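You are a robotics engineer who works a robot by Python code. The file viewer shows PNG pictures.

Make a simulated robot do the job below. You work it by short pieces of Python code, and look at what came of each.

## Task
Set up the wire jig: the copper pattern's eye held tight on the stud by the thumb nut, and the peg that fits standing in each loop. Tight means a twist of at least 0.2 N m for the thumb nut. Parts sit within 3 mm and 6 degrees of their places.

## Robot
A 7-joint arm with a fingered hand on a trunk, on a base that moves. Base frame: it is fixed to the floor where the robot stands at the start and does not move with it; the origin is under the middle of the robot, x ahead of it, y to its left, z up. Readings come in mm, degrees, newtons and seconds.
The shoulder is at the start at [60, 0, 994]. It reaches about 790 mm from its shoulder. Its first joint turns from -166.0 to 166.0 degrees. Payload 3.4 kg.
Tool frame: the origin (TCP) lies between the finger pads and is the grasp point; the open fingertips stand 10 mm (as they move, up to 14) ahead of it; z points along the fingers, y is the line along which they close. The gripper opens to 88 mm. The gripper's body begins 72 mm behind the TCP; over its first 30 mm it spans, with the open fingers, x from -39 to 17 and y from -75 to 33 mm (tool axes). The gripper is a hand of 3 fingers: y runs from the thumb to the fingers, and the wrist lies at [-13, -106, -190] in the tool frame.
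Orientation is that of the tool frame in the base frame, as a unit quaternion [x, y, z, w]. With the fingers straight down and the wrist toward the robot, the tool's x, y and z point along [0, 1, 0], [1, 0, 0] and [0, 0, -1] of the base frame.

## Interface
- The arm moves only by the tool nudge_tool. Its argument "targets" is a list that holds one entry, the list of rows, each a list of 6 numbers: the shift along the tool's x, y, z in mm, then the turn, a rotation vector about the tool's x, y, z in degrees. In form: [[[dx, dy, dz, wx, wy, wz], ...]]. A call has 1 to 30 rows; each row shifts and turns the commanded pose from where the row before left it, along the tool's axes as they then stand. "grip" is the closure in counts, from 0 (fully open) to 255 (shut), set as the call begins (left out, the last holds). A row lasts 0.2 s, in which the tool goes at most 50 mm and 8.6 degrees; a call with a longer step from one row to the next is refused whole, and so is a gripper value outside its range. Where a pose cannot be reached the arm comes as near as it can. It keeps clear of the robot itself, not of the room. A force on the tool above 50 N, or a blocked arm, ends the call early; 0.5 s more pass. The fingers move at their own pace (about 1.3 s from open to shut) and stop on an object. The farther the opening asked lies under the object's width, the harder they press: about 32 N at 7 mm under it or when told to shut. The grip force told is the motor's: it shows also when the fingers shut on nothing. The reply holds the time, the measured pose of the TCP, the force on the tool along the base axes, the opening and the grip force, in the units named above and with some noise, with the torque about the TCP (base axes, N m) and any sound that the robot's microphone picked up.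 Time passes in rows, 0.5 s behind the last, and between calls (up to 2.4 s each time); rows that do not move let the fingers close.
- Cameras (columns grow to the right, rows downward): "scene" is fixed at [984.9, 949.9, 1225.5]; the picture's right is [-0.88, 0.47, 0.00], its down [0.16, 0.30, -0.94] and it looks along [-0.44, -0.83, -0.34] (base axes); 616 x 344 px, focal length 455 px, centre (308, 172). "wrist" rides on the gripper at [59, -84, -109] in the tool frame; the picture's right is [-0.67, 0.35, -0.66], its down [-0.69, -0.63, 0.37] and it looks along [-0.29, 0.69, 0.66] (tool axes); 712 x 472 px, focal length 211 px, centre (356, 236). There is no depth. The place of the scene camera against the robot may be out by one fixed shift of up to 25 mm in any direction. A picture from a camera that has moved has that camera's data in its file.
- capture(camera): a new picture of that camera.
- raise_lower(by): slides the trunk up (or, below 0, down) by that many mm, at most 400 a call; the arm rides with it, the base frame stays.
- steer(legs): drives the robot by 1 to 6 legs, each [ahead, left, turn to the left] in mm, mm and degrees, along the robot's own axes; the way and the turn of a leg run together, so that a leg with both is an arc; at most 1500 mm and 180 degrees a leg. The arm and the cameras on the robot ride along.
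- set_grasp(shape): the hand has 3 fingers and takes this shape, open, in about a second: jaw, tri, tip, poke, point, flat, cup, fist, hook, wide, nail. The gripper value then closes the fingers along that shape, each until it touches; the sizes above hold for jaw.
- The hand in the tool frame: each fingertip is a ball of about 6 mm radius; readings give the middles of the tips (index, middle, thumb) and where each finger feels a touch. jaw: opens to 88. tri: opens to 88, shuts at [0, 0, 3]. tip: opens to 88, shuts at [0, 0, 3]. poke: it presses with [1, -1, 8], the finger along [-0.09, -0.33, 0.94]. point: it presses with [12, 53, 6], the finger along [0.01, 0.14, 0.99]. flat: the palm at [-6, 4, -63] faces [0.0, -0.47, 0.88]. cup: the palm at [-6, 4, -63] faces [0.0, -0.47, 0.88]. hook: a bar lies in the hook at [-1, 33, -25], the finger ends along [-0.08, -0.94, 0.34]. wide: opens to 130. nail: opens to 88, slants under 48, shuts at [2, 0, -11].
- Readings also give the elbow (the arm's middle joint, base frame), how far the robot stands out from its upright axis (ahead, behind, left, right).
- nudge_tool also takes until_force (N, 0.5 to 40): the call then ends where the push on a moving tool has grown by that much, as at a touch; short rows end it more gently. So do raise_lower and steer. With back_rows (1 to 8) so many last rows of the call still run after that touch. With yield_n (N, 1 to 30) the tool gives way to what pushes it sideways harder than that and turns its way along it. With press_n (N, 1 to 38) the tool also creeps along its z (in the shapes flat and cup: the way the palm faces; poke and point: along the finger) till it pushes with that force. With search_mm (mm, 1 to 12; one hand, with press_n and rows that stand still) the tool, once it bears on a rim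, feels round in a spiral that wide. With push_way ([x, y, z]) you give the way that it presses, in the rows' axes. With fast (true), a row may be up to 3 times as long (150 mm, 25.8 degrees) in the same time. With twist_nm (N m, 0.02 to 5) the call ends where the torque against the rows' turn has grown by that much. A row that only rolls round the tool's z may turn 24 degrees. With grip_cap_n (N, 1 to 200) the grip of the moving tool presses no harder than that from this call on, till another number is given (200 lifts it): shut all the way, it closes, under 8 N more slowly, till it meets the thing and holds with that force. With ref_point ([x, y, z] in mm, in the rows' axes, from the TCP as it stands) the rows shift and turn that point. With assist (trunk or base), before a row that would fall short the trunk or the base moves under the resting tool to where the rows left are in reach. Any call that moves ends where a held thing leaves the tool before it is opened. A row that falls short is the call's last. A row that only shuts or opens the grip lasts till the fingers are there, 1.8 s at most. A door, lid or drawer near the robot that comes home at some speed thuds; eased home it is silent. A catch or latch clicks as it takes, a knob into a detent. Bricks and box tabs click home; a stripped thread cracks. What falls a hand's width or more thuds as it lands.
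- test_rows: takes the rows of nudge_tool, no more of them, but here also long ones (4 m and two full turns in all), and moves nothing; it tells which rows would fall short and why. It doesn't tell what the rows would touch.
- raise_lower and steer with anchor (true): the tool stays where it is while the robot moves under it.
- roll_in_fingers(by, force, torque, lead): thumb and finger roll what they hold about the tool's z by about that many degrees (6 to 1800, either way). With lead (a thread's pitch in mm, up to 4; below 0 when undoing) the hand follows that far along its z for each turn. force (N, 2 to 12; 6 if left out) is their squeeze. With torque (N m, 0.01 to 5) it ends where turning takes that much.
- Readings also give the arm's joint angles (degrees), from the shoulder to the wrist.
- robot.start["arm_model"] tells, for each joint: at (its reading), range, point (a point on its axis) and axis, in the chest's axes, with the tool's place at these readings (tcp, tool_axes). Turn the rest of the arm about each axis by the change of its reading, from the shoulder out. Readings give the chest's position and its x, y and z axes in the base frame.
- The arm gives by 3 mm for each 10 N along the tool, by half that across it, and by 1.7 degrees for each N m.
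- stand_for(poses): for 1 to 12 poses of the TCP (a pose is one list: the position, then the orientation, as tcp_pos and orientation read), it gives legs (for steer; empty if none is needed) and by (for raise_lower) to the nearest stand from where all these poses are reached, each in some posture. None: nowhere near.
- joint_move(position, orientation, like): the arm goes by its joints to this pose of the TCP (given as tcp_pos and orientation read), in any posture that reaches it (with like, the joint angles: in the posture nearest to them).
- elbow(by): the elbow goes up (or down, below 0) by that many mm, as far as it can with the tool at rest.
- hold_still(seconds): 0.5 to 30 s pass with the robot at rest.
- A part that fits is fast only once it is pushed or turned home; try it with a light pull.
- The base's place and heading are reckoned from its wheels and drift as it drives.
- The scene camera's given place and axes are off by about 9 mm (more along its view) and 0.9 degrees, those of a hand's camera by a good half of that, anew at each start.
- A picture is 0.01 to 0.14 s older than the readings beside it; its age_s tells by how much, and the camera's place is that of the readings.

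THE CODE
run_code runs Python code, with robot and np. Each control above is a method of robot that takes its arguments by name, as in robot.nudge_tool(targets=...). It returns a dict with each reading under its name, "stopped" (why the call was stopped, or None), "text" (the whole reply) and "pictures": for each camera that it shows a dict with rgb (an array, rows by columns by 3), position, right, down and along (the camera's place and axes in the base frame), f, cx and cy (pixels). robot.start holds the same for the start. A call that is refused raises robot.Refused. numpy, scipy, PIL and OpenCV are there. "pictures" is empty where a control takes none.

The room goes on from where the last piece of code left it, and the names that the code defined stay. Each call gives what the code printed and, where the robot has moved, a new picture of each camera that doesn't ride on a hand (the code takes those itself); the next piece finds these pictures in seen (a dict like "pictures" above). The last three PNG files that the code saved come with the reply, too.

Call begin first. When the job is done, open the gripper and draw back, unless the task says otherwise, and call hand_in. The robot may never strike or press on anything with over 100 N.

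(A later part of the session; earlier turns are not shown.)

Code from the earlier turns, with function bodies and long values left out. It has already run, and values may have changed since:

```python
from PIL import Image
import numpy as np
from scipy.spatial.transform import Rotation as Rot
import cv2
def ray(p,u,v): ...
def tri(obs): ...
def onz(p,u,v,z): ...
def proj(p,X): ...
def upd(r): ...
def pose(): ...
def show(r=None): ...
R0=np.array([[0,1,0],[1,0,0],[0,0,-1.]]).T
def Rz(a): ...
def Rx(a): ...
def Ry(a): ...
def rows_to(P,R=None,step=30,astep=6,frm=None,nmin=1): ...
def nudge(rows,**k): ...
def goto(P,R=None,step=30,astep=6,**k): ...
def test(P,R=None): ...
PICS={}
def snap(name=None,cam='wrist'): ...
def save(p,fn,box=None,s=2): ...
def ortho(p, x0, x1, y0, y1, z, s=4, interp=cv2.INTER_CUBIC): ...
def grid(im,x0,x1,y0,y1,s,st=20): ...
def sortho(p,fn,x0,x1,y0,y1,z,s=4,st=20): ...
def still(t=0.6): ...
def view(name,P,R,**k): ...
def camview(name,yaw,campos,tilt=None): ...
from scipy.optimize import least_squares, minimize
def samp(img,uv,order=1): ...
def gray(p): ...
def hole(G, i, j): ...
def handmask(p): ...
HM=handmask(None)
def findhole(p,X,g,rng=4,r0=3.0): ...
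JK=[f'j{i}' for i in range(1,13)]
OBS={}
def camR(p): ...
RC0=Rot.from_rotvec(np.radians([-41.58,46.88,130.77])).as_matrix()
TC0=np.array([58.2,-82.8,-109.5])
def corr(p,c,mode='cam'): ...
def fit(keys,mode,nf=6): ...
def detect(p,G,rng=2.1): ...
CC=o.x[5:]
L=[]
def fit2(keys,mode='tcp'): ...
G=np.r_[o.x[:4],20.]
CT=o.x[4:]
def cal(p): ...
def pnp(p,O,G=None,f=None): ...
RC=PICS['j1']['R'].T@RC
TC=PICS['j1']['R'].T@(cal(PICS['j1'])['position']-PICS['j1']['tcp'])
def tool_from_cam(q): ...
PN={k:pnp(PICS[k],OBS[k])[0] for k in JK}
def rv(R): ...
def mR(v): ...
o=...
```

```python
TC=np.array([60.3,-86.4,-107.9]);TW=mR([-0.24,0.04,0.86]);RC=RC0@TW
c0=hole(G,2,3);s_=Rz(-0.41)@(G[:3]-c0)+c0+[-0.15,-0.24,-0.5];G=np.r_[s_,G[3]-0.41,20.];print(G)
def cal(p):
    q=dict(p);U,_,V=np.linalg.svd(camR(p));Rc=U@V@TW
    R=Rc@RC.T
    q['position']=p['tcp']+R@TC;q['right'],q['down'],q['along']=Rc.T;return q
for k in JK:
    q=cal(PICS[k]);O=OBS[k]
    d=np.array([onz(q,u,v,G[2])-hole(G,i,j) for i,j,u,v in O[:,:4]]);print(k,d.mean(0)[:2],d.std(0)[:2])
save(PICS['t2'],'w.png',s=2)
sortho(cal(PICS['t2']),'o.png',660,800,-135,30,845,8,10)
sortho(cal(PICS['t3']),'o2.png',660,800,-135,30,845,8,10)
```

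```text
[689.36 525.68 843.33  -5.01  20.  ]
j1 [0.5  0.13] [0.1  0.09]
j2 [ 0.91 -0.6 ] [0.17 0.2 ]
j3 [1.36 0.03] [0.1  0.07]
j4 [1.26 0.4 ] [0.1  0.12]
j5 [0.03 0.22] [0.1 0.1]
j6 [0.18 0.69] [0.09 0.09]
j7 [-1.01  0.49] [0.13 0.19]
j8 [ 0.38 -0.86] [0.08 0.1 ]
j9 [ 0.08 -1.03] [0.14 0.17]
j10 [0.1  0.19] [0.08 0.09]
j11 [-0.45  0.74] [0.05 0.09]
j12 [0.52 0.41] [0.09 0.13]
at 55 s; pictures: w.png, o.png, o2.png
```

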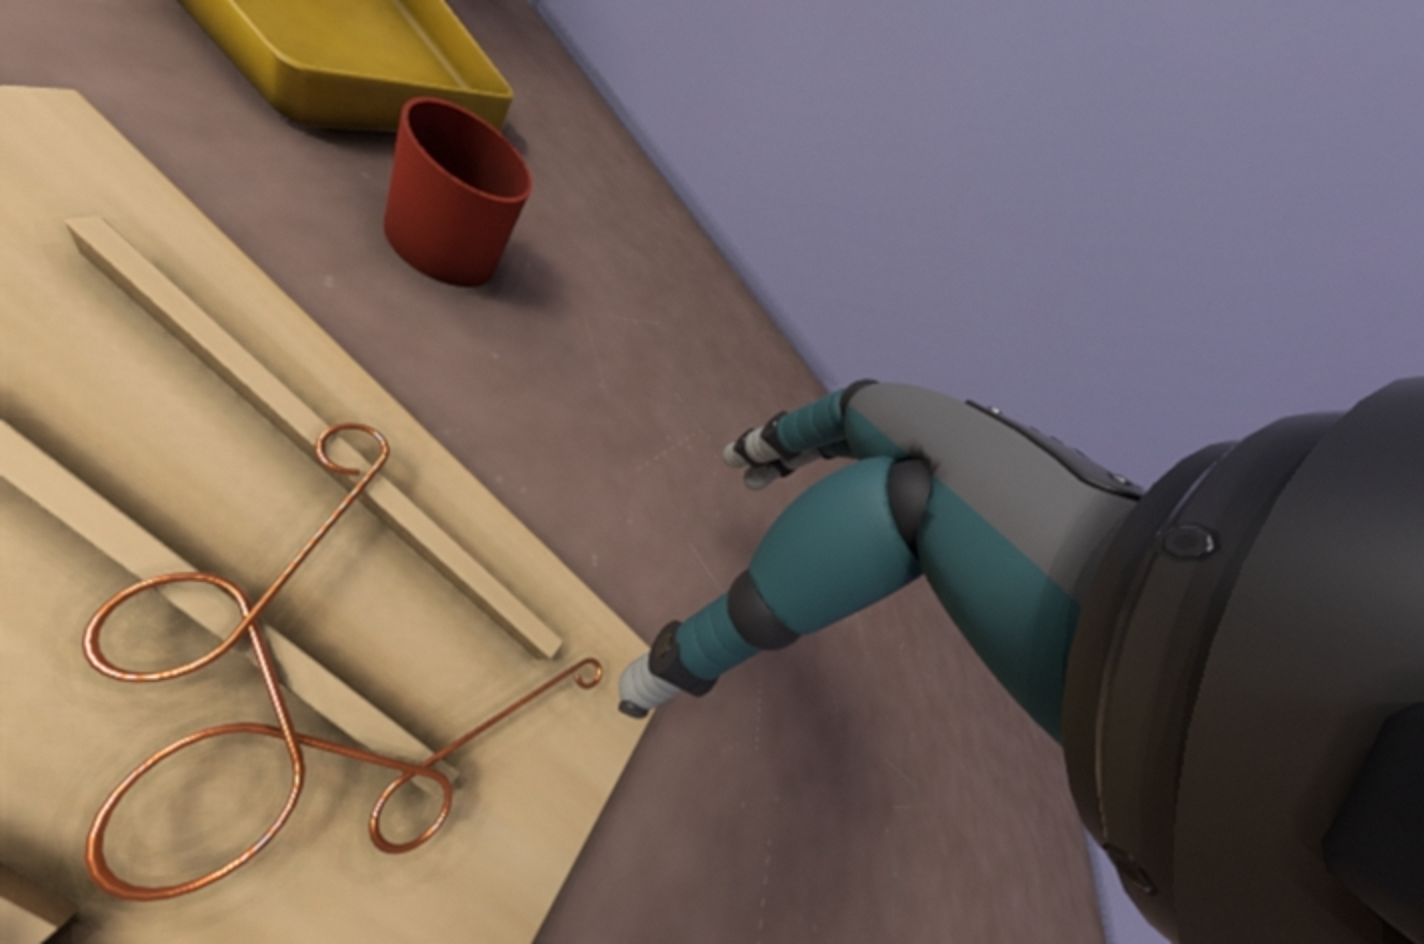

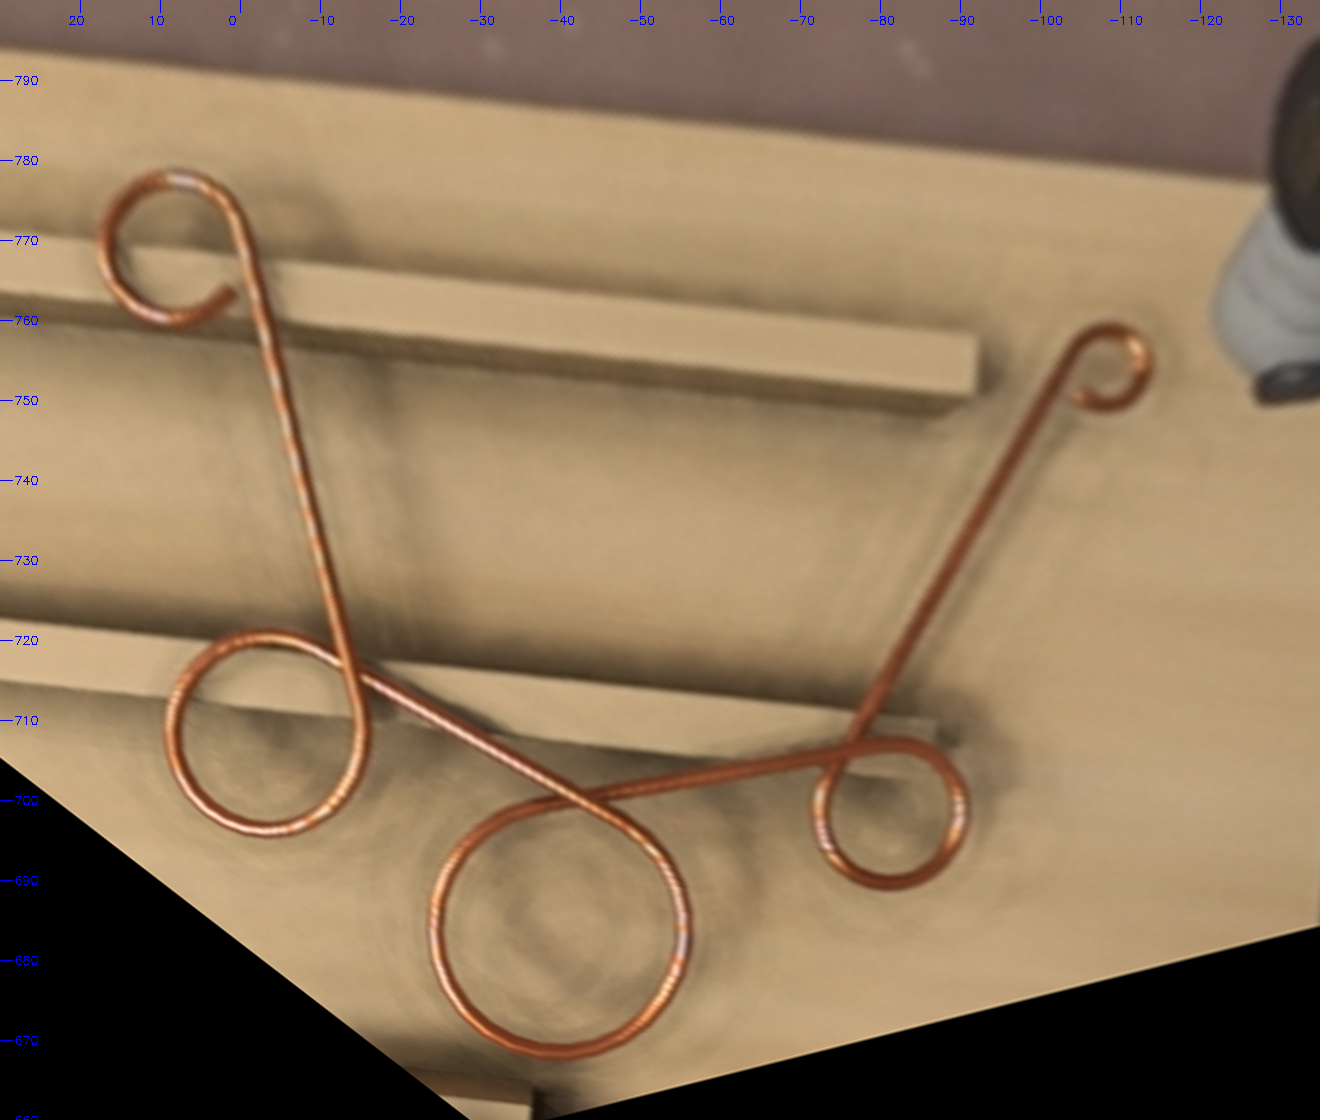

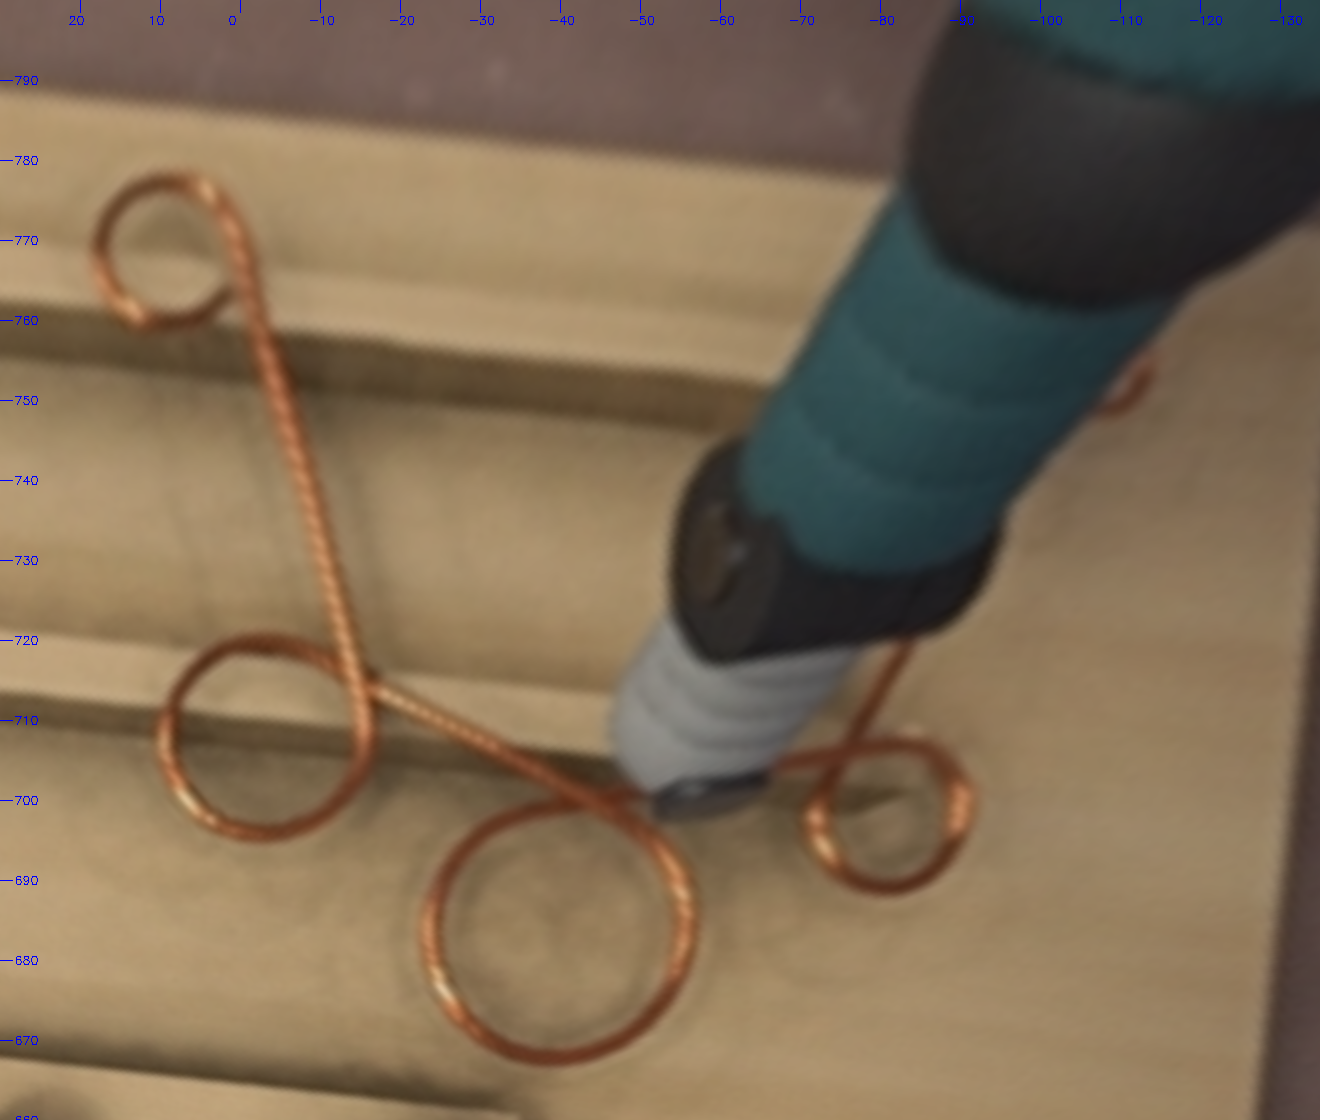

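```python
PC=np.array([[0,0],[60,-20],[80,-60],[60,-100],[0,-120.]])
PR=np.array([4.8,8.9,15.9,12.2,8.9])
def pmodel(PC=PC,PR=PR,ds=1.5):
    pts=[];nrm=[];lab=[]
    tang=[]
    for a in range(4):
        d=PC[a+1]-PC[a];L=np.linalg.norm(d);u=d/L;n=np.array([u[1],-u[0]])
        s=(PR[a]-PR[a+1])/L;m=u*s+n*np.sqrt(1-s*s)
        A=PC[a]+m*PR[a];B=PC[a+1]+m*PR[a+1];tang.append((A,B,m))
        for t in np.linspace(0.15,0.85,24): pts.append(A+(B-A)*t);nrm.append(m);lab.append(5+a)
    for a in range(5):
        mm=np.mean([tang[b][2] for b in (a-1,a) if 0<=b<4],0);a0=np.arctan2(mm[1],mm[0])
        n=[16,24,40,30,24][a]
        rng=np.linspace(0.9,2*np.pi-0.9,n)
        for t in rng:
            m=np.array([np.cos(a0+t),np.sin(a0+t)]);pts.append(PC[a]+m*PR[a]);nrm.append(m);lab.append(a)
    z=np.zeros((len(pts),1))
    return np.hstack([pts,z]),np.hstack([nrm,z]),np.array(lab),tang
def T6(x,P): return P@mR(x[3:6]*[1,1,0]).T@Rz(x[5]).T+x[:3] if False else (mR(np.r_[x[3:5],0])@Rz(x[5])@P.T).T+x[:3]
def copper(p):
    a=p['rgb'].astype(float);return (a[...,0]-a[...,1])/(a.sum(2)+30)
def measure(q,W,Tn,rng=2.5,feat=None,thr=0.025,mask=True):
    # W world pts, Tn world tangents -> image pts + image normals
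    f=copper(q) if feat is None else feat
    uv=proj(q,W);t=proj(q,W+Tn*0.1)-uv;t/=np.linalg.norm(t,axis=1)[:,None];n=np.stack([-t[:,1],t[:,0]],1)
    ss=np.arange(-rng-3,rng+3.01,.25);out=[]
    for i in range(len(W)):
        P=uv[i]+ss[:,None]*n[i]
        if P.min()<1 or P[:,0].max()>710 or P[:,1].max()>470 or (mask is True and samp(HM,P,0).max()>0): continue
        if not isinstance(mask,bool) and samp(mask,P,0).max()>0: continue
        v=np.mean([samp(f,P+t[i]*k) for k in(-.7,0,.7)],0);v=v-np.percentile(v,15)
        if v.max()<thr: continue
        w=np.clip(v/v.max()-0.25,0,0.35)
        if w[0]>0 or w[-1]>0: continue
        c=(w*ss).sum()/w.sum();out.append((i,*(uv[i]+c*n[i]),*n[i]))
    return np.array(out)
def overlay(q,W,fn,box=None,s=4,col=(0,255,0),extra=None):
    uv=proj(q,W)
    if box is None:
        box=(max(0,int(uv[:,0].min()-20)),max(0,int(uv[:,1].min()-20)),min(712,int(uv[:,0].max()+20)),min(472,int(uv[:,1].max()+20)))
    im=np.array(Image.fromarray(q['rgb']).crop(box).resize((int((box[2]-box[0])*s),int((box[3]-box[1])*s)),Image.BICUBIC))
    for u,v in (uv-box[:2])*s: cv2.circle(im,(int(u),int(v)),1,col,-1)
    if extra is not None:
        for u,v in (proj(q,extra)-box[:2])*s: cv2.circle(im,(int(u),int(v)),1,(255,0,255),-1)
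    if fn: Image.fromarray(im).save(fn)
    return im
xp=np.array([755.5,-110,842,0,0,172.7])
keys=['t1','t2','t3','t4'];Q={k:cal(PICS[k]) for k in keys}
prm=np.r_[xp,PR,np.zeros(3*len(keys))]
for it in range(5):
    P,N,lab,_=pmodel(PC,prm[6:11]);Tn=np.cross(N,[0,0,1.])
    M={}
    for a,k in enumerate(keys):
        W=T6(prm[:6],P)+prm[11+3*a:14+3*a];M[k]=measure(Q[k],W,T6(prm[:6],Tn)-prm[:3],4 if it<2 else 2)
    def res(x):
        P=pmodel(PC,x[6:11])[0];out=[]
        for a,k in enumerate(keys):
            m=M[k];W=T6(x[:6],P[m[:,0].astype(int)])+x[11+3*a:14+3*a]
            out.append(((proj(Q[k],W)-m[:,1:3])*m[:,3:5]).sum(1))
        return np.r_[np.concatenate(out),x[11:]*0.5]
    o=least_squares(res,prm,loss='soft_l1',f_scale=.3);prm=o.x
    print(prm,np.sqrt(np.mean(o.fun**2)),[len(M[k]) for k in keys])
overlay(Q['t2'],T6(prm[:6],pmodel(PC,prm[6:11])[0])+prm[14:17],'o.png')
```

```text
[ 754.84 -110.7   840.45   -0.2     0.22  172.58    4.57    8.88   15.98   12.3     8.94   -0.61    0.52   -0.54    0.36    0.76    0.25    0.9    -0.46
    0.8    -0.5    -0.9    -0.35] 0.4818092774580055 [193, 210, 146, 93]
[ 754.84 -110.74  840.38   -0.21    0.2   172.58    4.61    8.9    15.98   12.3     8.99   -0.69    0.61   -0.39    0.35    0.8     0.35    0.91   -0.46
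    0.85   -0.44   -1.29   -0.74] 0.48714641682587306 [188, 212, 144, 106]
[ 754.86 -110.75  840.35   -0.16    0.17  172.58    4.64    8.91   15.97   12.31    8.97   -0.68    0.59   -0.39    0.38    0.74    0.25    0.89   -0.45
    0.85   -0.47   -1.11   -0.52] 0.4417920812540755 [207, 211, 148, 108]
[ 754.86 -110.74  840.36   -0.17    0.18  172.58    4.64    8.91   15.97   12.32    8.97   -0.68    0.58   -0.4     0.38    0.75    0.25    0.89   -0.45
    0.83   -0.47   -1.08   -0.5 ] 0.4394719999361724 [207, 207, 148, 107]
[ 754.86 -110.74  840.36   -0.17    0.18  172.58    4.64    8.91   15.97   12.32    8.97   -0.68    0.58   -0.4     0.38    0.75    0.25    0.89   -0.45
    0.83   -0.47   -1.08   -0.5 ] 0.43953393102162097 [207, 207, 148, 107]
at 55 s; pictures: o.png
```

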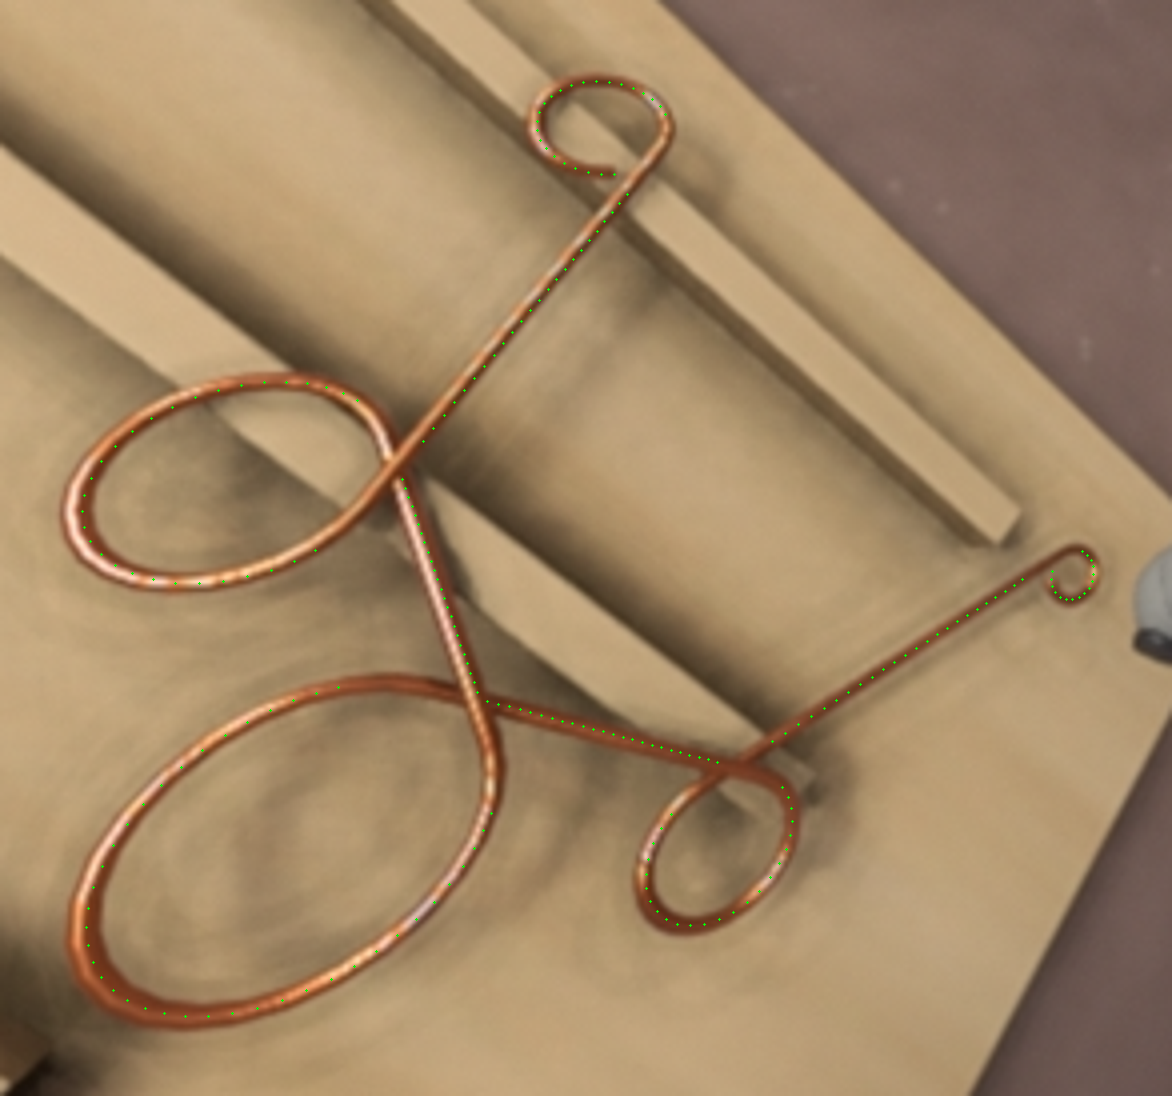

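```python
def pmodel(PC=PC,PR=PR,h=0.0,h2=None):
    pts=[];nrm=[];lab=[];tang=[]
    for a in range(4):
        d=PC[a+1]-PC[a];L=np.linalg.norm(d);u=d/L;n=np.array([u[1],-u[0]])
        s=(PR[a]-PR[a+1])/L;m=u*s+n*np.sqrt(1-s*s)
        A=PC[a]+m*PR[a];B=PC[a+1]+m*PR[a+1];tang.append((A,B,m))
        for t in np.linspace(0.15,0.85,24):
            pts.append(np.r_[A+(B-A)*t,0 if a==0 else h*(1-t)]);nrm.append(m);lab.append(5+a)
    for a in range(5):
        mm=np.mean([tang[b][2] for b in (a-1,a) if 0<=b<4],0);a0=np.arctan2(mm[1],mm[0])
        for t in np.linspace(0.9,2*np.pi-0.9,[16,24,40,30,24][a]):
            m=np.array([np.cos(a0+t),np.sin(a0+t)]);pts.append(np.r_[PC[a]+m*PR[a],h*t/(2*np.pi) if a in(1,2,3) else 0]);nrm.append(m);lab.append(a)
    z=np.zeros((len(pts),1))
    return np.array(pts),np.hstack([nrm,z]),np.array(lab),tang
prm2=np.r_[prm,1.0]
def res(x):
    P=pmodel(PC,x[6:11],x[-1])[0];out=[]
    for a,k in enumerate(keys):
        m=M[k];W=T6(x[:6],P[m[:,0].astype(int)])+x[11+3*a:14+3*a]
        out.append(((proj(Q[k],W)-m[:,1:3])*m[:,3:5]).sum(1))
    return np.r_[np.concatenate(out),x[11:-1]*0.5]
o=least_squares(res,prm2,loss='soft_l1',f_scale=.3);prm2=o.x;print(prm2,np.sqrt(np.mean(o.fun**2)))
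ims=[grid(ortho(cal(PICS[k]),630,740,-50,160,860,6),630,740,-50,160,6,10) for k in ['t3','t4']]
Image.fromarray(np.vstack(ims)).save('o.png')
save(PICS['t3'],'w.png',(0,100,400,472),3.5)
```

```text
[ 754.82 -110.79  840.13   -0.25   -0.76  172.53    4.62    8.75   15.93   12.36    8.99   -0.71    0.6    -0.37    0.37    0.76    0.37    0.85   -0.42
    0.66   -0.43   -1.42   -0.67    3.09] 0.3839929736415617
at 55 s; pictures: o.png, w.png
```

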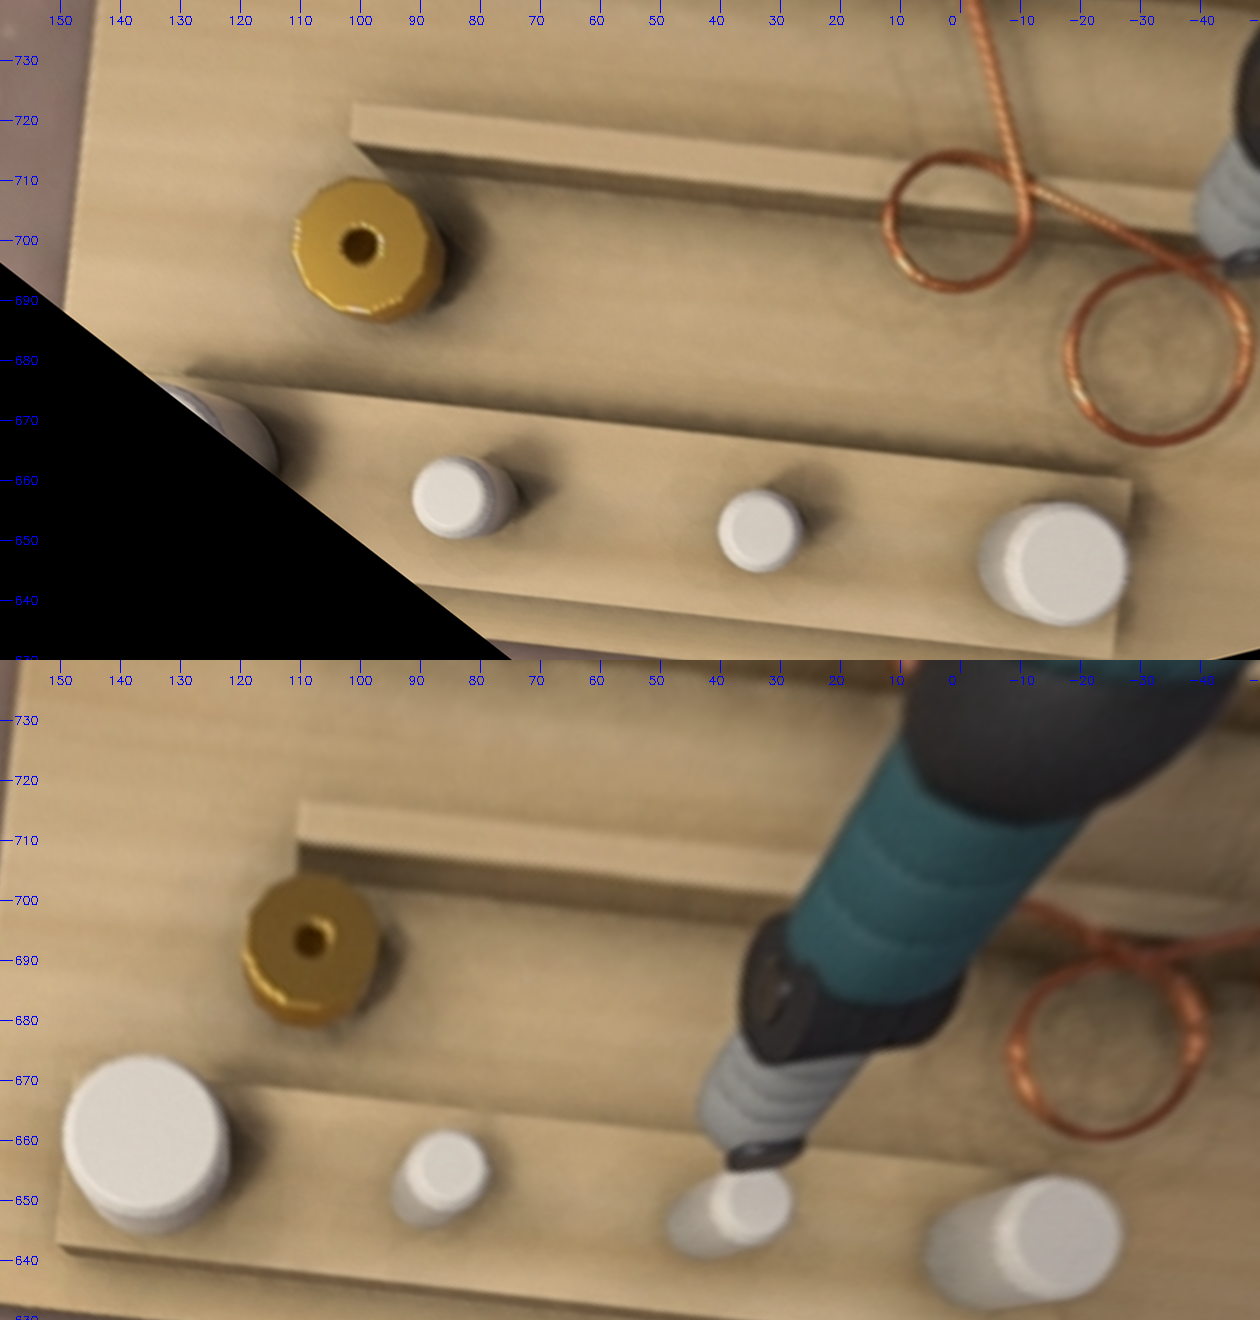

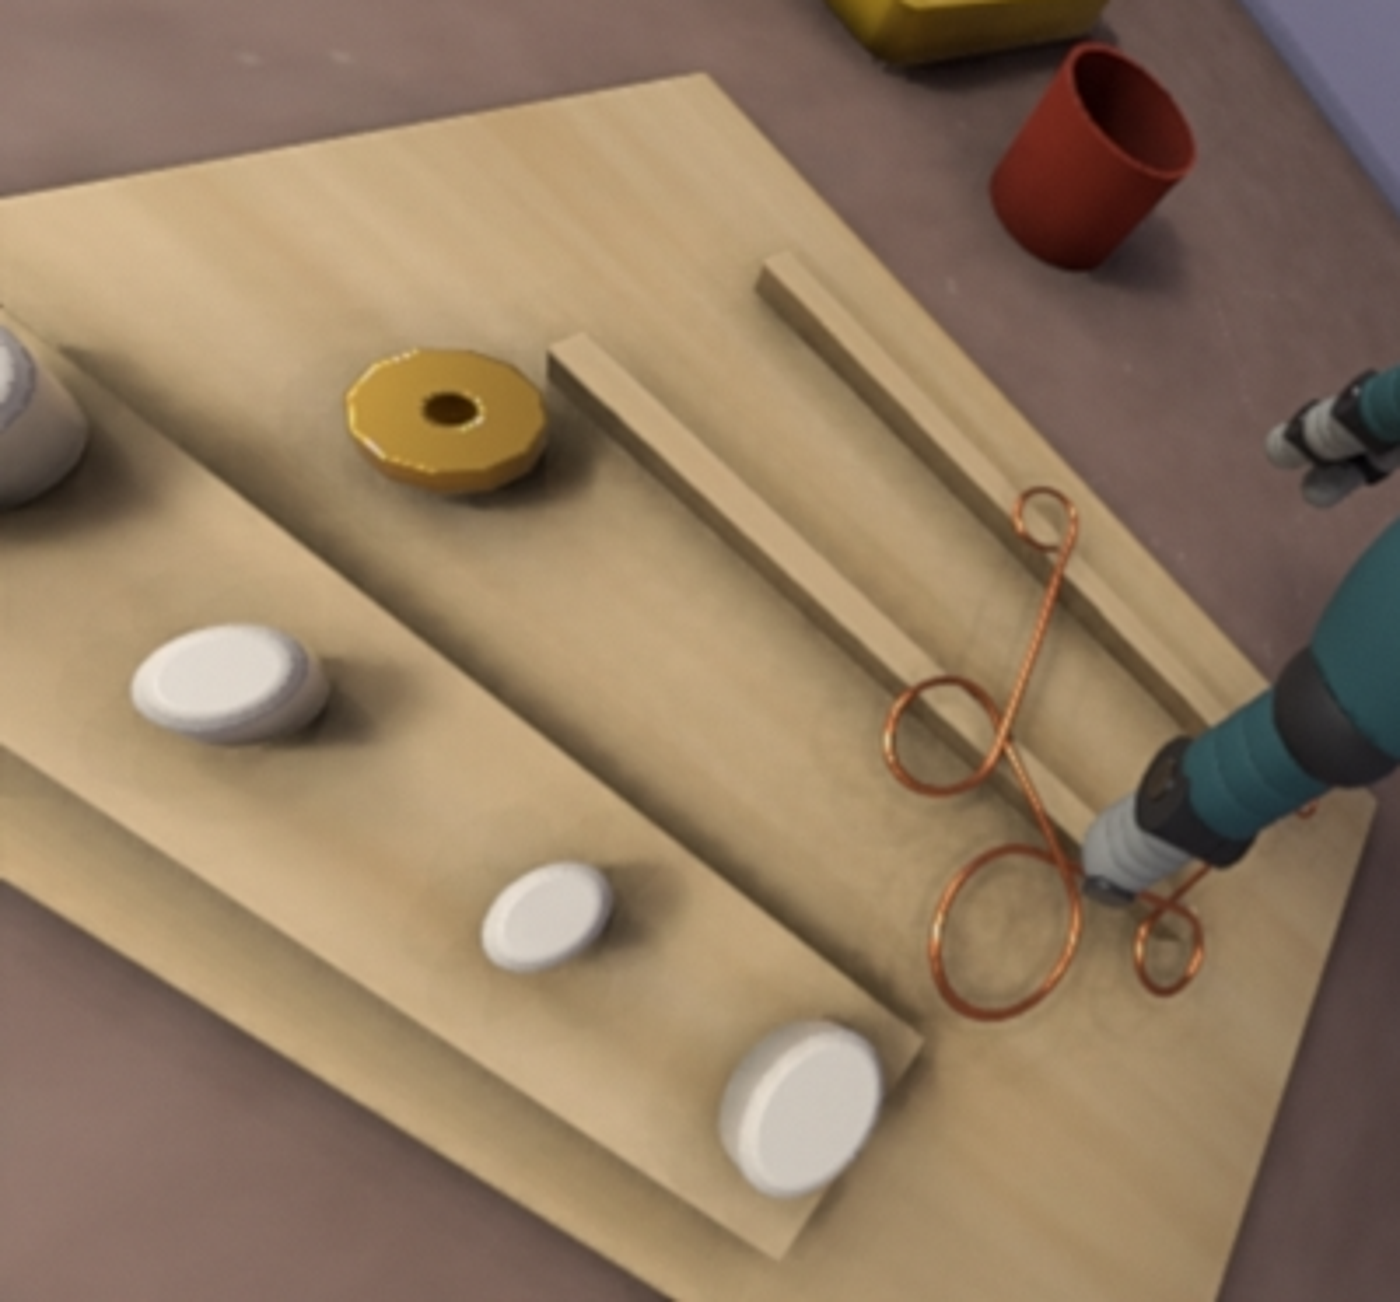

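```python
goto([700,400,980],R0);goto([640,220,960],R0)
p=view('t6',[620,180,885],R0);show()
p=view('t7',[620,60,900],R0);show()
save(PICS['t6'],'w.png',(250,200,480,430),5)
save(PICS['t7'],'w2.png',(170,130,450,420),4)
```

```text
t 59.5 stop None tcp [620.0, 181.0, 885.3] q [0.707, 0.707, -0.003, -0.003] F [-0.3, 0.1, -0.6] M [0.0, 0.01, 0.02] w 87.6 gf 0.0 J [-19.9, -6.8, -30.0, 137.2, 14.5, 13.1, -24.1]
t 62.2 stop None tcp [619.8, 59.8, 899.6] q [0.707, 0.707, 0.0, 0.001] F [-0.2, 0.0, -0.7] M [-0.02, 0.02, 0.05] w 87.6 gf 0.0 J [-21.4, 2.7, -55.8, 126.3, 49.7, 29.0, -73.3]
at 62 s; pictures: scene, w.png, w2.png
```

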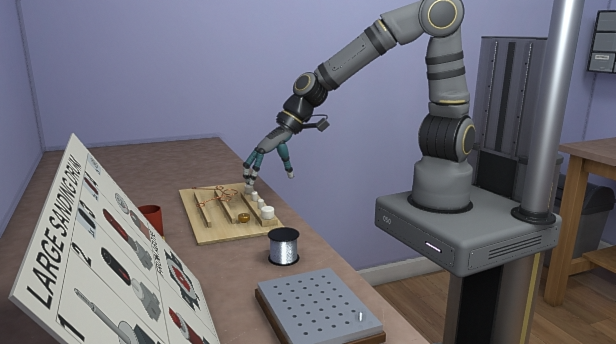

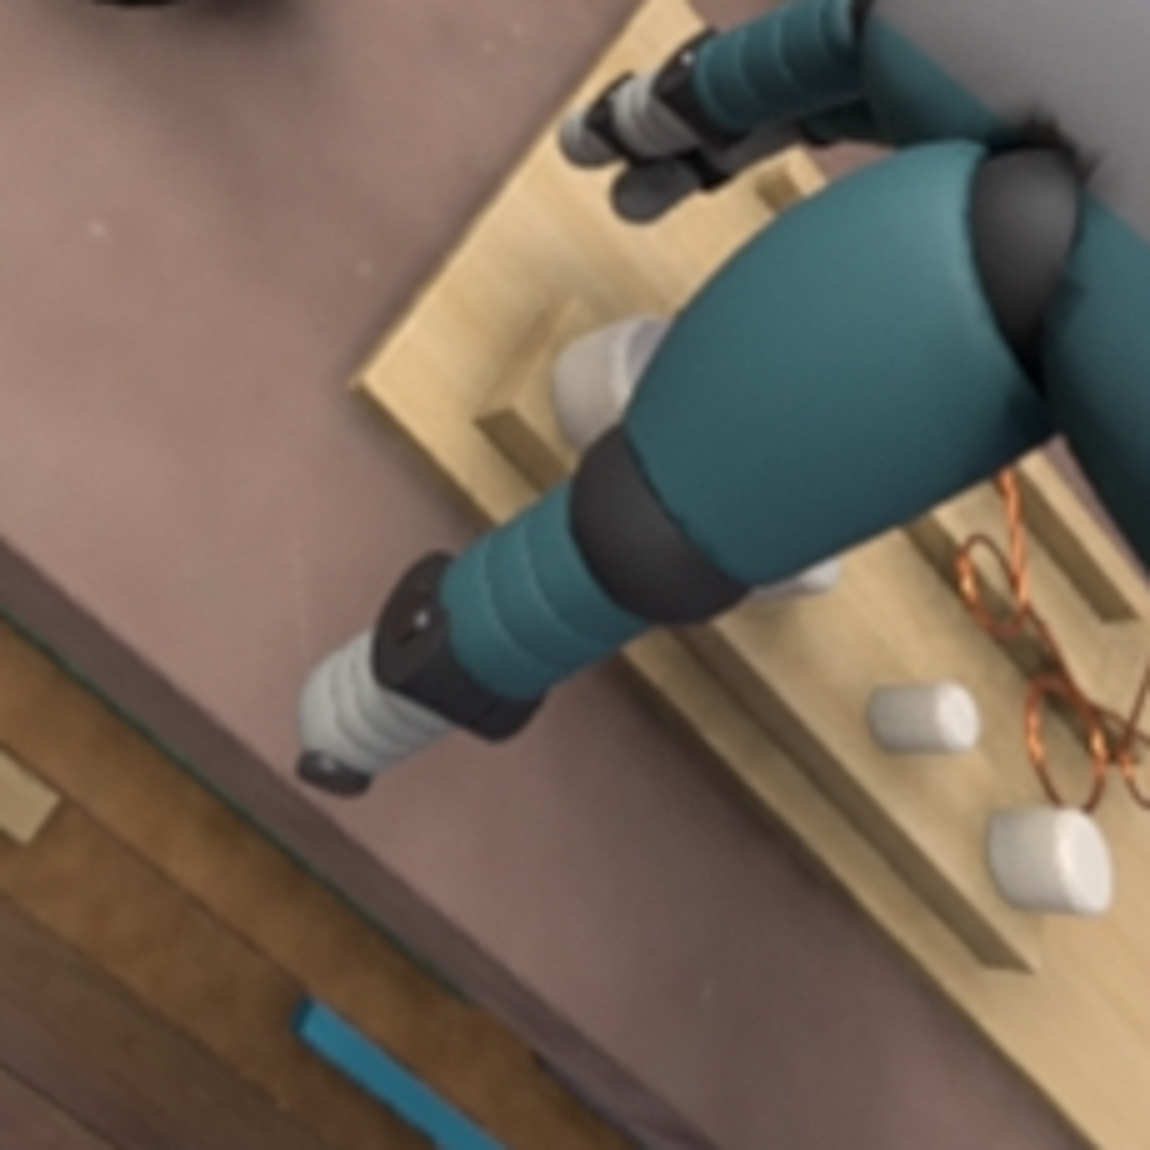

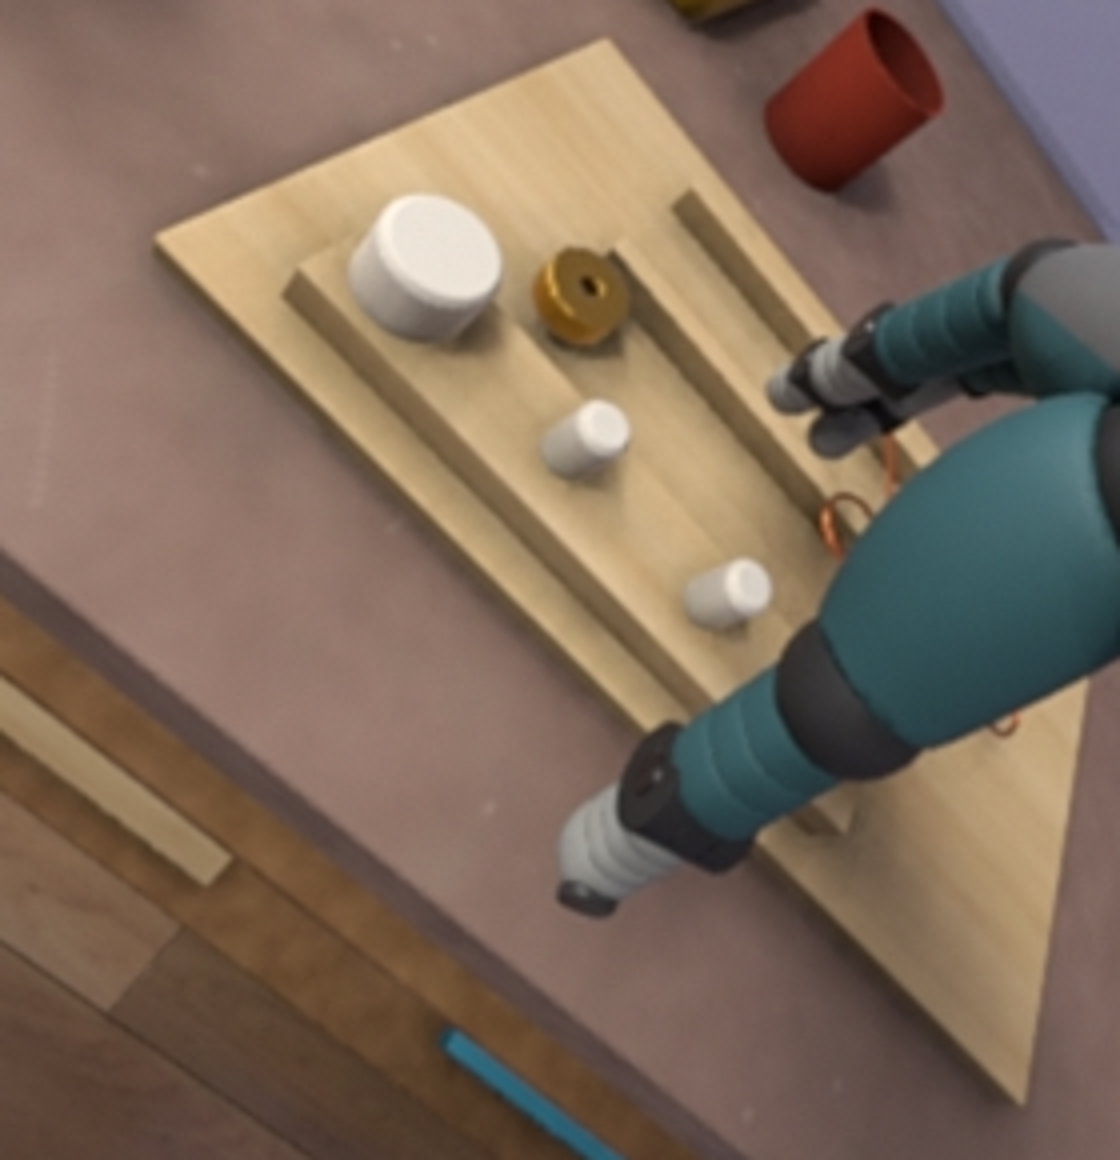

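```python
Q={k:cal(PICS[k]) for k in PICS if k[0] in 'tj'}
for n,a,b in [('tray',(321.75,140),(201.7,120.6)),('rail1 top',(323,192.5),(157.1,198.6)),('rail2 top',(343,177.5),(218,175.1)),('rail2 bot',(338,182.75),(215.7,183.7)),('nut',(317.75,201.5),(128.6,216.9)),('s1',(321,237),(60,292.9)),('s2',(357.25,276.75),(155.7,362))]:
    print(n,tri([(Q['t7'],*a),(Q['t3'],*b)]))
for n,a,b in [('tray',(209.25,189.25),(100.5,267)),('block top',(244.75,198),(152,275.5)),('big',(279.25,192.25),(198.5,267.5)),('nut',(317.75,201.5),(267.5,258.5)),('s1',(321,237),(258.5,319))]:
    print(n,tri([(Q['t7'],*a),(Q['t4'],*b)]))
def circ(C,r,n=40):
    t=np.linspace(0,2*np.pi,n,endpoint=False);return np.array(C)+r*np.stack([np.cos(t),np.sin(t),0*t],1)
for k in ['j6','j4','j12','j11']:
    q=pnp(PICS[k],OBS[k])[0] if False else Q[k]
ims=[]
for k in ['j6','j7','j12','j11','j9','j2']:
    u,v=proj(Q[k],hole(G,0,0)+[0,0,7]);b=(int(u)-20,int(v)-20,int(u)+20,int(v)+20)
    ims.append(overlay(Q[k],np.vstack([circ(hole(G,0,0),3,16),circ(hole(G,0,0)+[0,0,15],3,16)]),None,b,10))
Image.fromarray(np.vstack([np.hstack(ims[:3]),np.hstack(ims[3:])])).save('o.png')
```

```text
tray (array([818.76, 159.72, 824.26]), array([0.5, 0.5]))
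rail1 top (array([725.77, 109.8 , 837.08]), array([0.9, 0.9]))
rail2 top (array([773.79, 103.48, 838.75]), array([0.7, 0.7]))
rail2 bot (array([773.43, 102.55, 826.66]), array([0.4, 0.4]))
nut (array([704.53, 107.27, 840.51]), array([0.2, 0.2]))
s1 (array([656.46,  85.62, 858.03]), array([0.4, 0.4]))
s2 (array([650.97,  33.35, 857.74]), array([0.4, 0.4]))
tray (array([638.79, 178.11, 825.49]), array([0.6, 0.6]))
block top (array([647.32, 154.11, 837.44]), array([0.5, 0.5]))
big (array([660.64, 137.37, 858.45]), array([0.5, 0.5]))
nut (array([702.93, 107.02, 841.92]), array([0.2, 0.2]))
s1 (array([655.72,  85.51, 858.53]), array([0.1, 0.1]))
at 62 s; pictures: o.png
```

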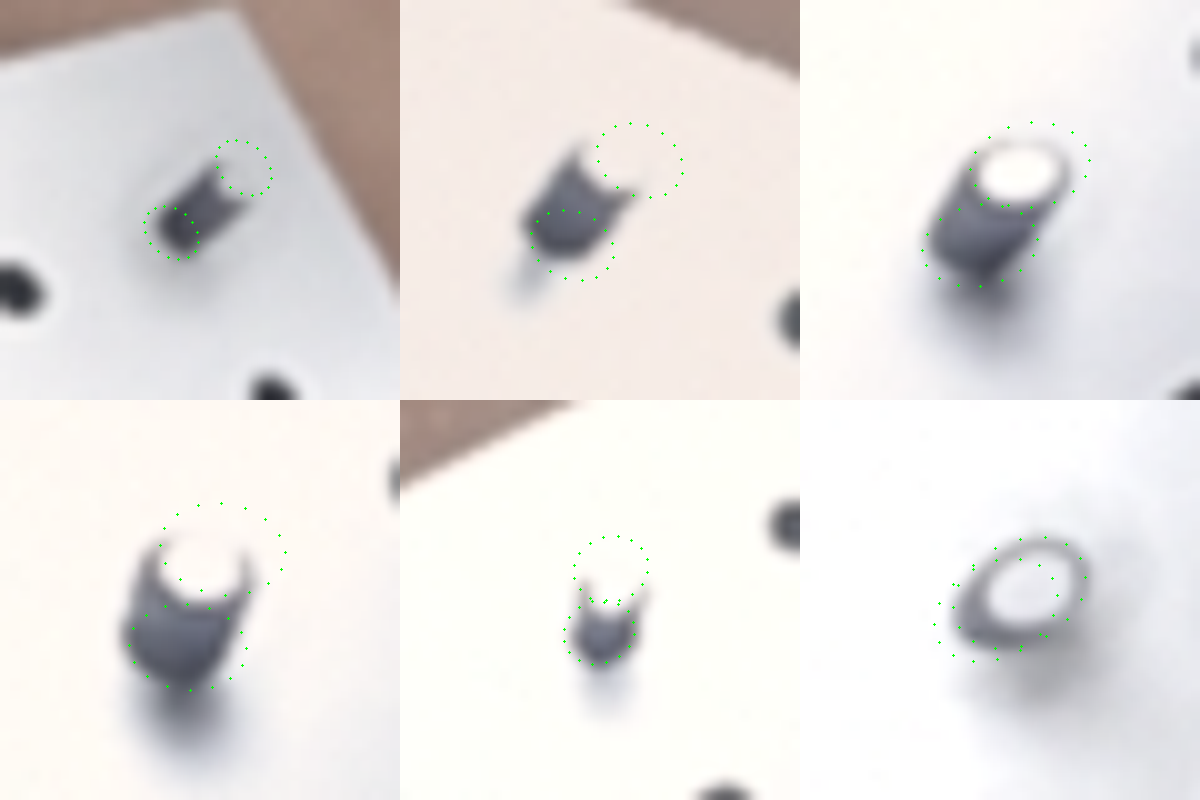

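```python
goto([640,120,1000],R0)
Z=[0.]*6
FT={};ims=[]
for sh in ['jaw','tri','tip','nail']:
    upd(robot.set_grasp(shape=sh));FT[sh]=[]
    for g in [100,130,160,190,220,255]:
        r=nudge([Z],grip=g);r=still(0.5);FT[sh].append((g,r['grip_width'],np.array(r['fingertips'])))
        print(sh,g,r['grip_width'],r['fingertips'],r['gripper_force'])
        if g in(160,220):
            p=snap(f'f_{sh}_{g}');ims.append(overlay(cal(p),p['tcp']+np.array(r['fingertips'])@p['R'].T,None,(300,190,480,370),2))
    nudge([Z],grip=100)
Image.fromarray(np.vstack([np.hstack(ims[0::2]),np.hstack(ims[1::2])])).save('o.png')
```

```text
jaw 100 53.3 [[4.5, 34.1, 2.7], [-9.9, 33.2, 2.8], [-0.4, -33.7, 2.6]] 0.0
jaw 130 43.2 [[5.1, 28.0, 3.0], [-9.2, 28.4, 2.8], [0.2, -27.9, 3.3]] 0.0
jaw 160 33.3 [[5.1, 23.4, 2.9], [-8.8, 23.1, 3.1], [-0.3, -23.0, 1.1]] 0.0
jaw 190 21.7 [[5.1, 17.7, 3.1], [-8.3, 17.2, 2.5], [-0.5, -17.4, 2.4]] 0.0
jaw 220 10.9 [[4.8, 11.1, 2.7], [-9.3, 12.9, 2.6], [-0.9, -12.0, 3.2]] 0.0
jaw 255 0.1 [[4.6, 0.2, 2.4], [-8.8, 1.7, 2.9], [-0.6, 3.9, -0.3]] 32.0
tri 100 52.0 [[7.1, 31.8, 2.9], [-6.5, 32.8, 3.2], [0.8, -33.1, 2.0]] 0.1
tri 130 41.5 [[7.8, 26.8, 3.2], [-7.8, 26.9, 3.1], [-0.3, -28.0, 2.4]] 0.1
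tri 160 31.2 [[6.8, 22.4, 4.7], [-6.8, 21.7, 2.8], [0.0, -23.5, 1.9]] 0.1
tri 190 21.6 [[7.8, 16.8, 3.2], [-6.8, 17.9, 3.4], [-1.4, -17.7, 1.9]] 0.1
tri 220 12.0 [[6.8, 11.9, 2.7], [-6.8, 12.5, 3.4], [-0.7, -12.5, 1.9]] 0.1
tri 255 0.3 [[5.8, 0.4, 1.4], [-8.1, -1.0, 2.2], [0.0, 4.2, -1.0]] 32.1
tip 100 53.9 [[0.0, 33.2, 2.9], [-6.6, -3.4, -40.6], [0.2, -32.8, 2.8]] 0.0
tip 130 41.8 [[0.6, 26.5, 2.8], [-8.0, -3.3, -38.7], [-0.7, -28.1, 3.0]] 0.1
tip 160 34.0 [[1.4, 22.2, 2.0], [-8.1, -3.6, -39.8], [0.3, -23.4, 2.1]] 0.1
tip 190 21.9 [[0.4, 16.1, 2.6], [-8.1, -3.6, -39.8], [-0.8, -18.1, 3.0]] 0.1
tip 220 12.2 [[0.3, 11.2, 3.4], [-6.8, -2.8, -39.3], [-0.6, -12.1, 3.5]] 0.1
tip 255 0.0 [[6.4, -20.8, -8.9], [-8.5, 2.2, -43.8], [-2.2, 15.1, -6.8]] 32.1
nail 100 53.8 [[-0.4, 33.3, -6.8], [-7.8, -3.1, -39.7], [0.0, -32.8, -7.8]] 0.0
nail 130 42.7 [[0.2, 26.5, -12.0], [-7.5, -2.5, -39.2], [0.1, -28.2, -10.7]] 0.0
nail 160 33.2 [[0.5, 22.8, -11.2], [-7.5, -2.5, -39.2], [1.0, -22.4, -11.4]] 0.0
nail 190 23.0 [[2.1, 16.8, -11.6], [-8.4, -2.9, -39.6], [0.7, -17.8, -12.1]] 0.1
nail 220 10.3 [[2.6, 12.1, -10.6], [-6.7, -3.3, -39.5], [1.0, -11.6, -11.0]] 0.1
nail 255 0.0 [[3.2, 3.4, -10.5], [-7.2, -3.7, -46.4], [1.9, -3.7, -12.4]] 32.4
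at 110 s; pictures: scene, o.png
```

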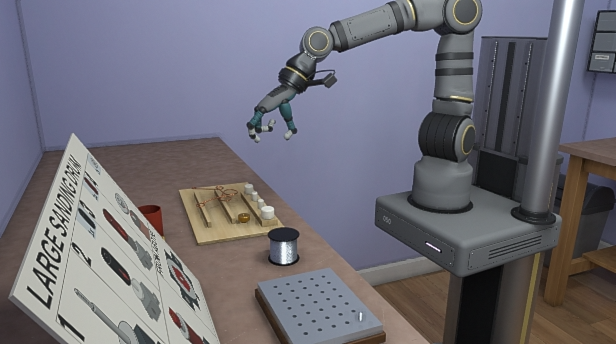

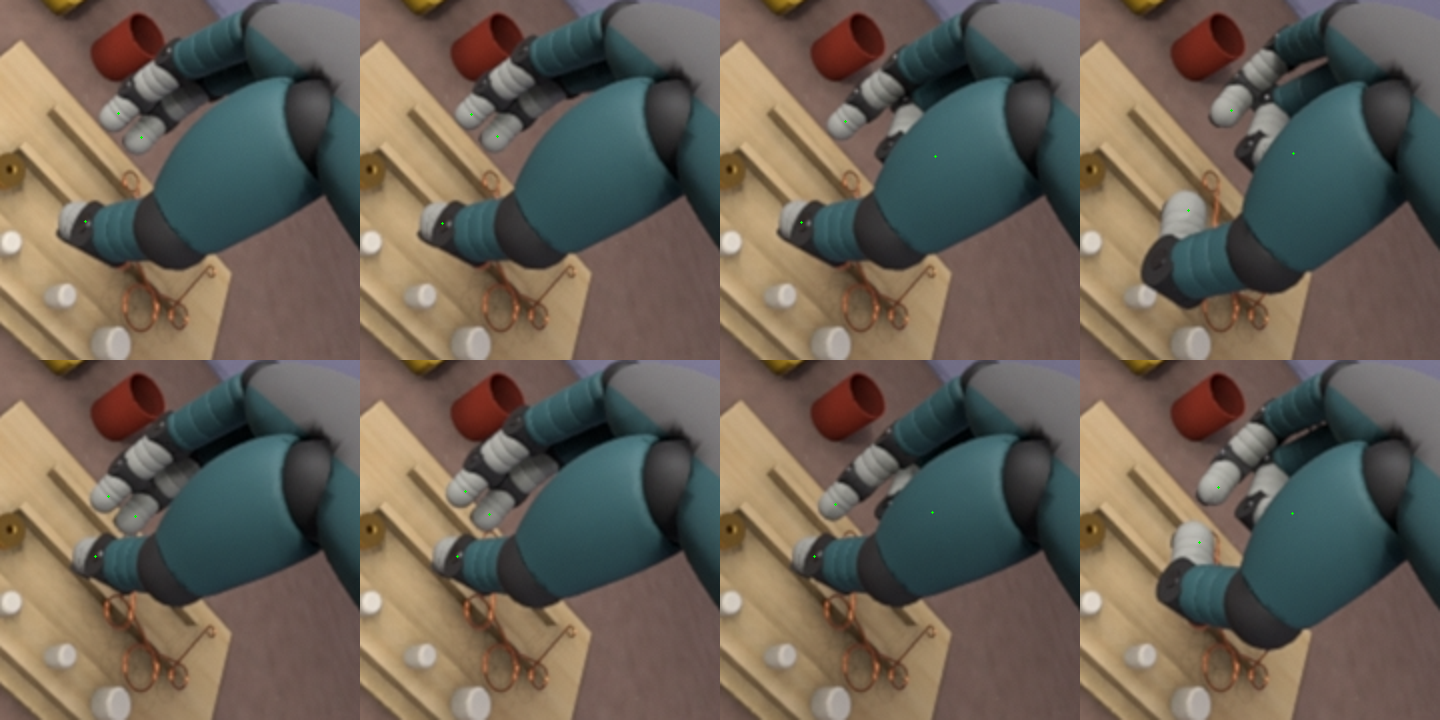

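```python
upd(robot.set_grasp(shape='tri'));nudge([Z],grip=124)
PRf=prm2[6:11].copy();PRf[1]=8.9;hf=2.2
XP=prm2[:6].copy()
Bw=T6(XP,np.array([[80,-60,1.5]]))[0];print(Bw, hole(G,4,3))
yawP=XP[5]+90-360;Rp=Rz(yawP)@R0
print(yawP)
goto([660,40,960],Rz(-45)@R0);show()
test(Bw+[0,0,60],Rp);test(Bw+[0,0,2],Rp)
r=goto(Bw+[0,0,60],Rp);still();show()
p=snap('g1');save(p,'w.png')
```

```text
[683.29 -40.89 840.37] [763.82 458.92 843.33]
-97.47425781799973
t 115.0 stop None tcp [659.7, 40.0, 961.0] q [0.923, 0.384, 0.0, -0.001] F [-0.1, 0.3, -0.2] M [0.0, -0.02, -0.03] w 43.9 gf 0.0 J [-5.8, 2.0, -26.0, 113.5, -25.8, 33.2, 42.8]
every row is in reach
fingertips at the last pose, as now bent (base frame): [[687.0, -72.0, 897.0], [672.0, -69.0, 897.0], [688.0, -14.0, 898.0]]
every row is in reach
fingertips at the last pose, as now bent (base frame): [[687.0, -72.0, 839.0], [672.0, -69.0, 839.0], [688.0, -14.0, 840.0]]
t 118.6 stop None tcp [684.6, -40.8, 900.9] q [0.998, -0.065, 0.0, 0.0] F [0.1, 0.1, -0.1] M [0.03, 0.01, -0.02] w 43.9 gf 0.0 J [-3.6, 34.0, -31.8, 86.4, -22.6, 55.8, 87.0]
at 119 s; pictures: scene, w.png
```

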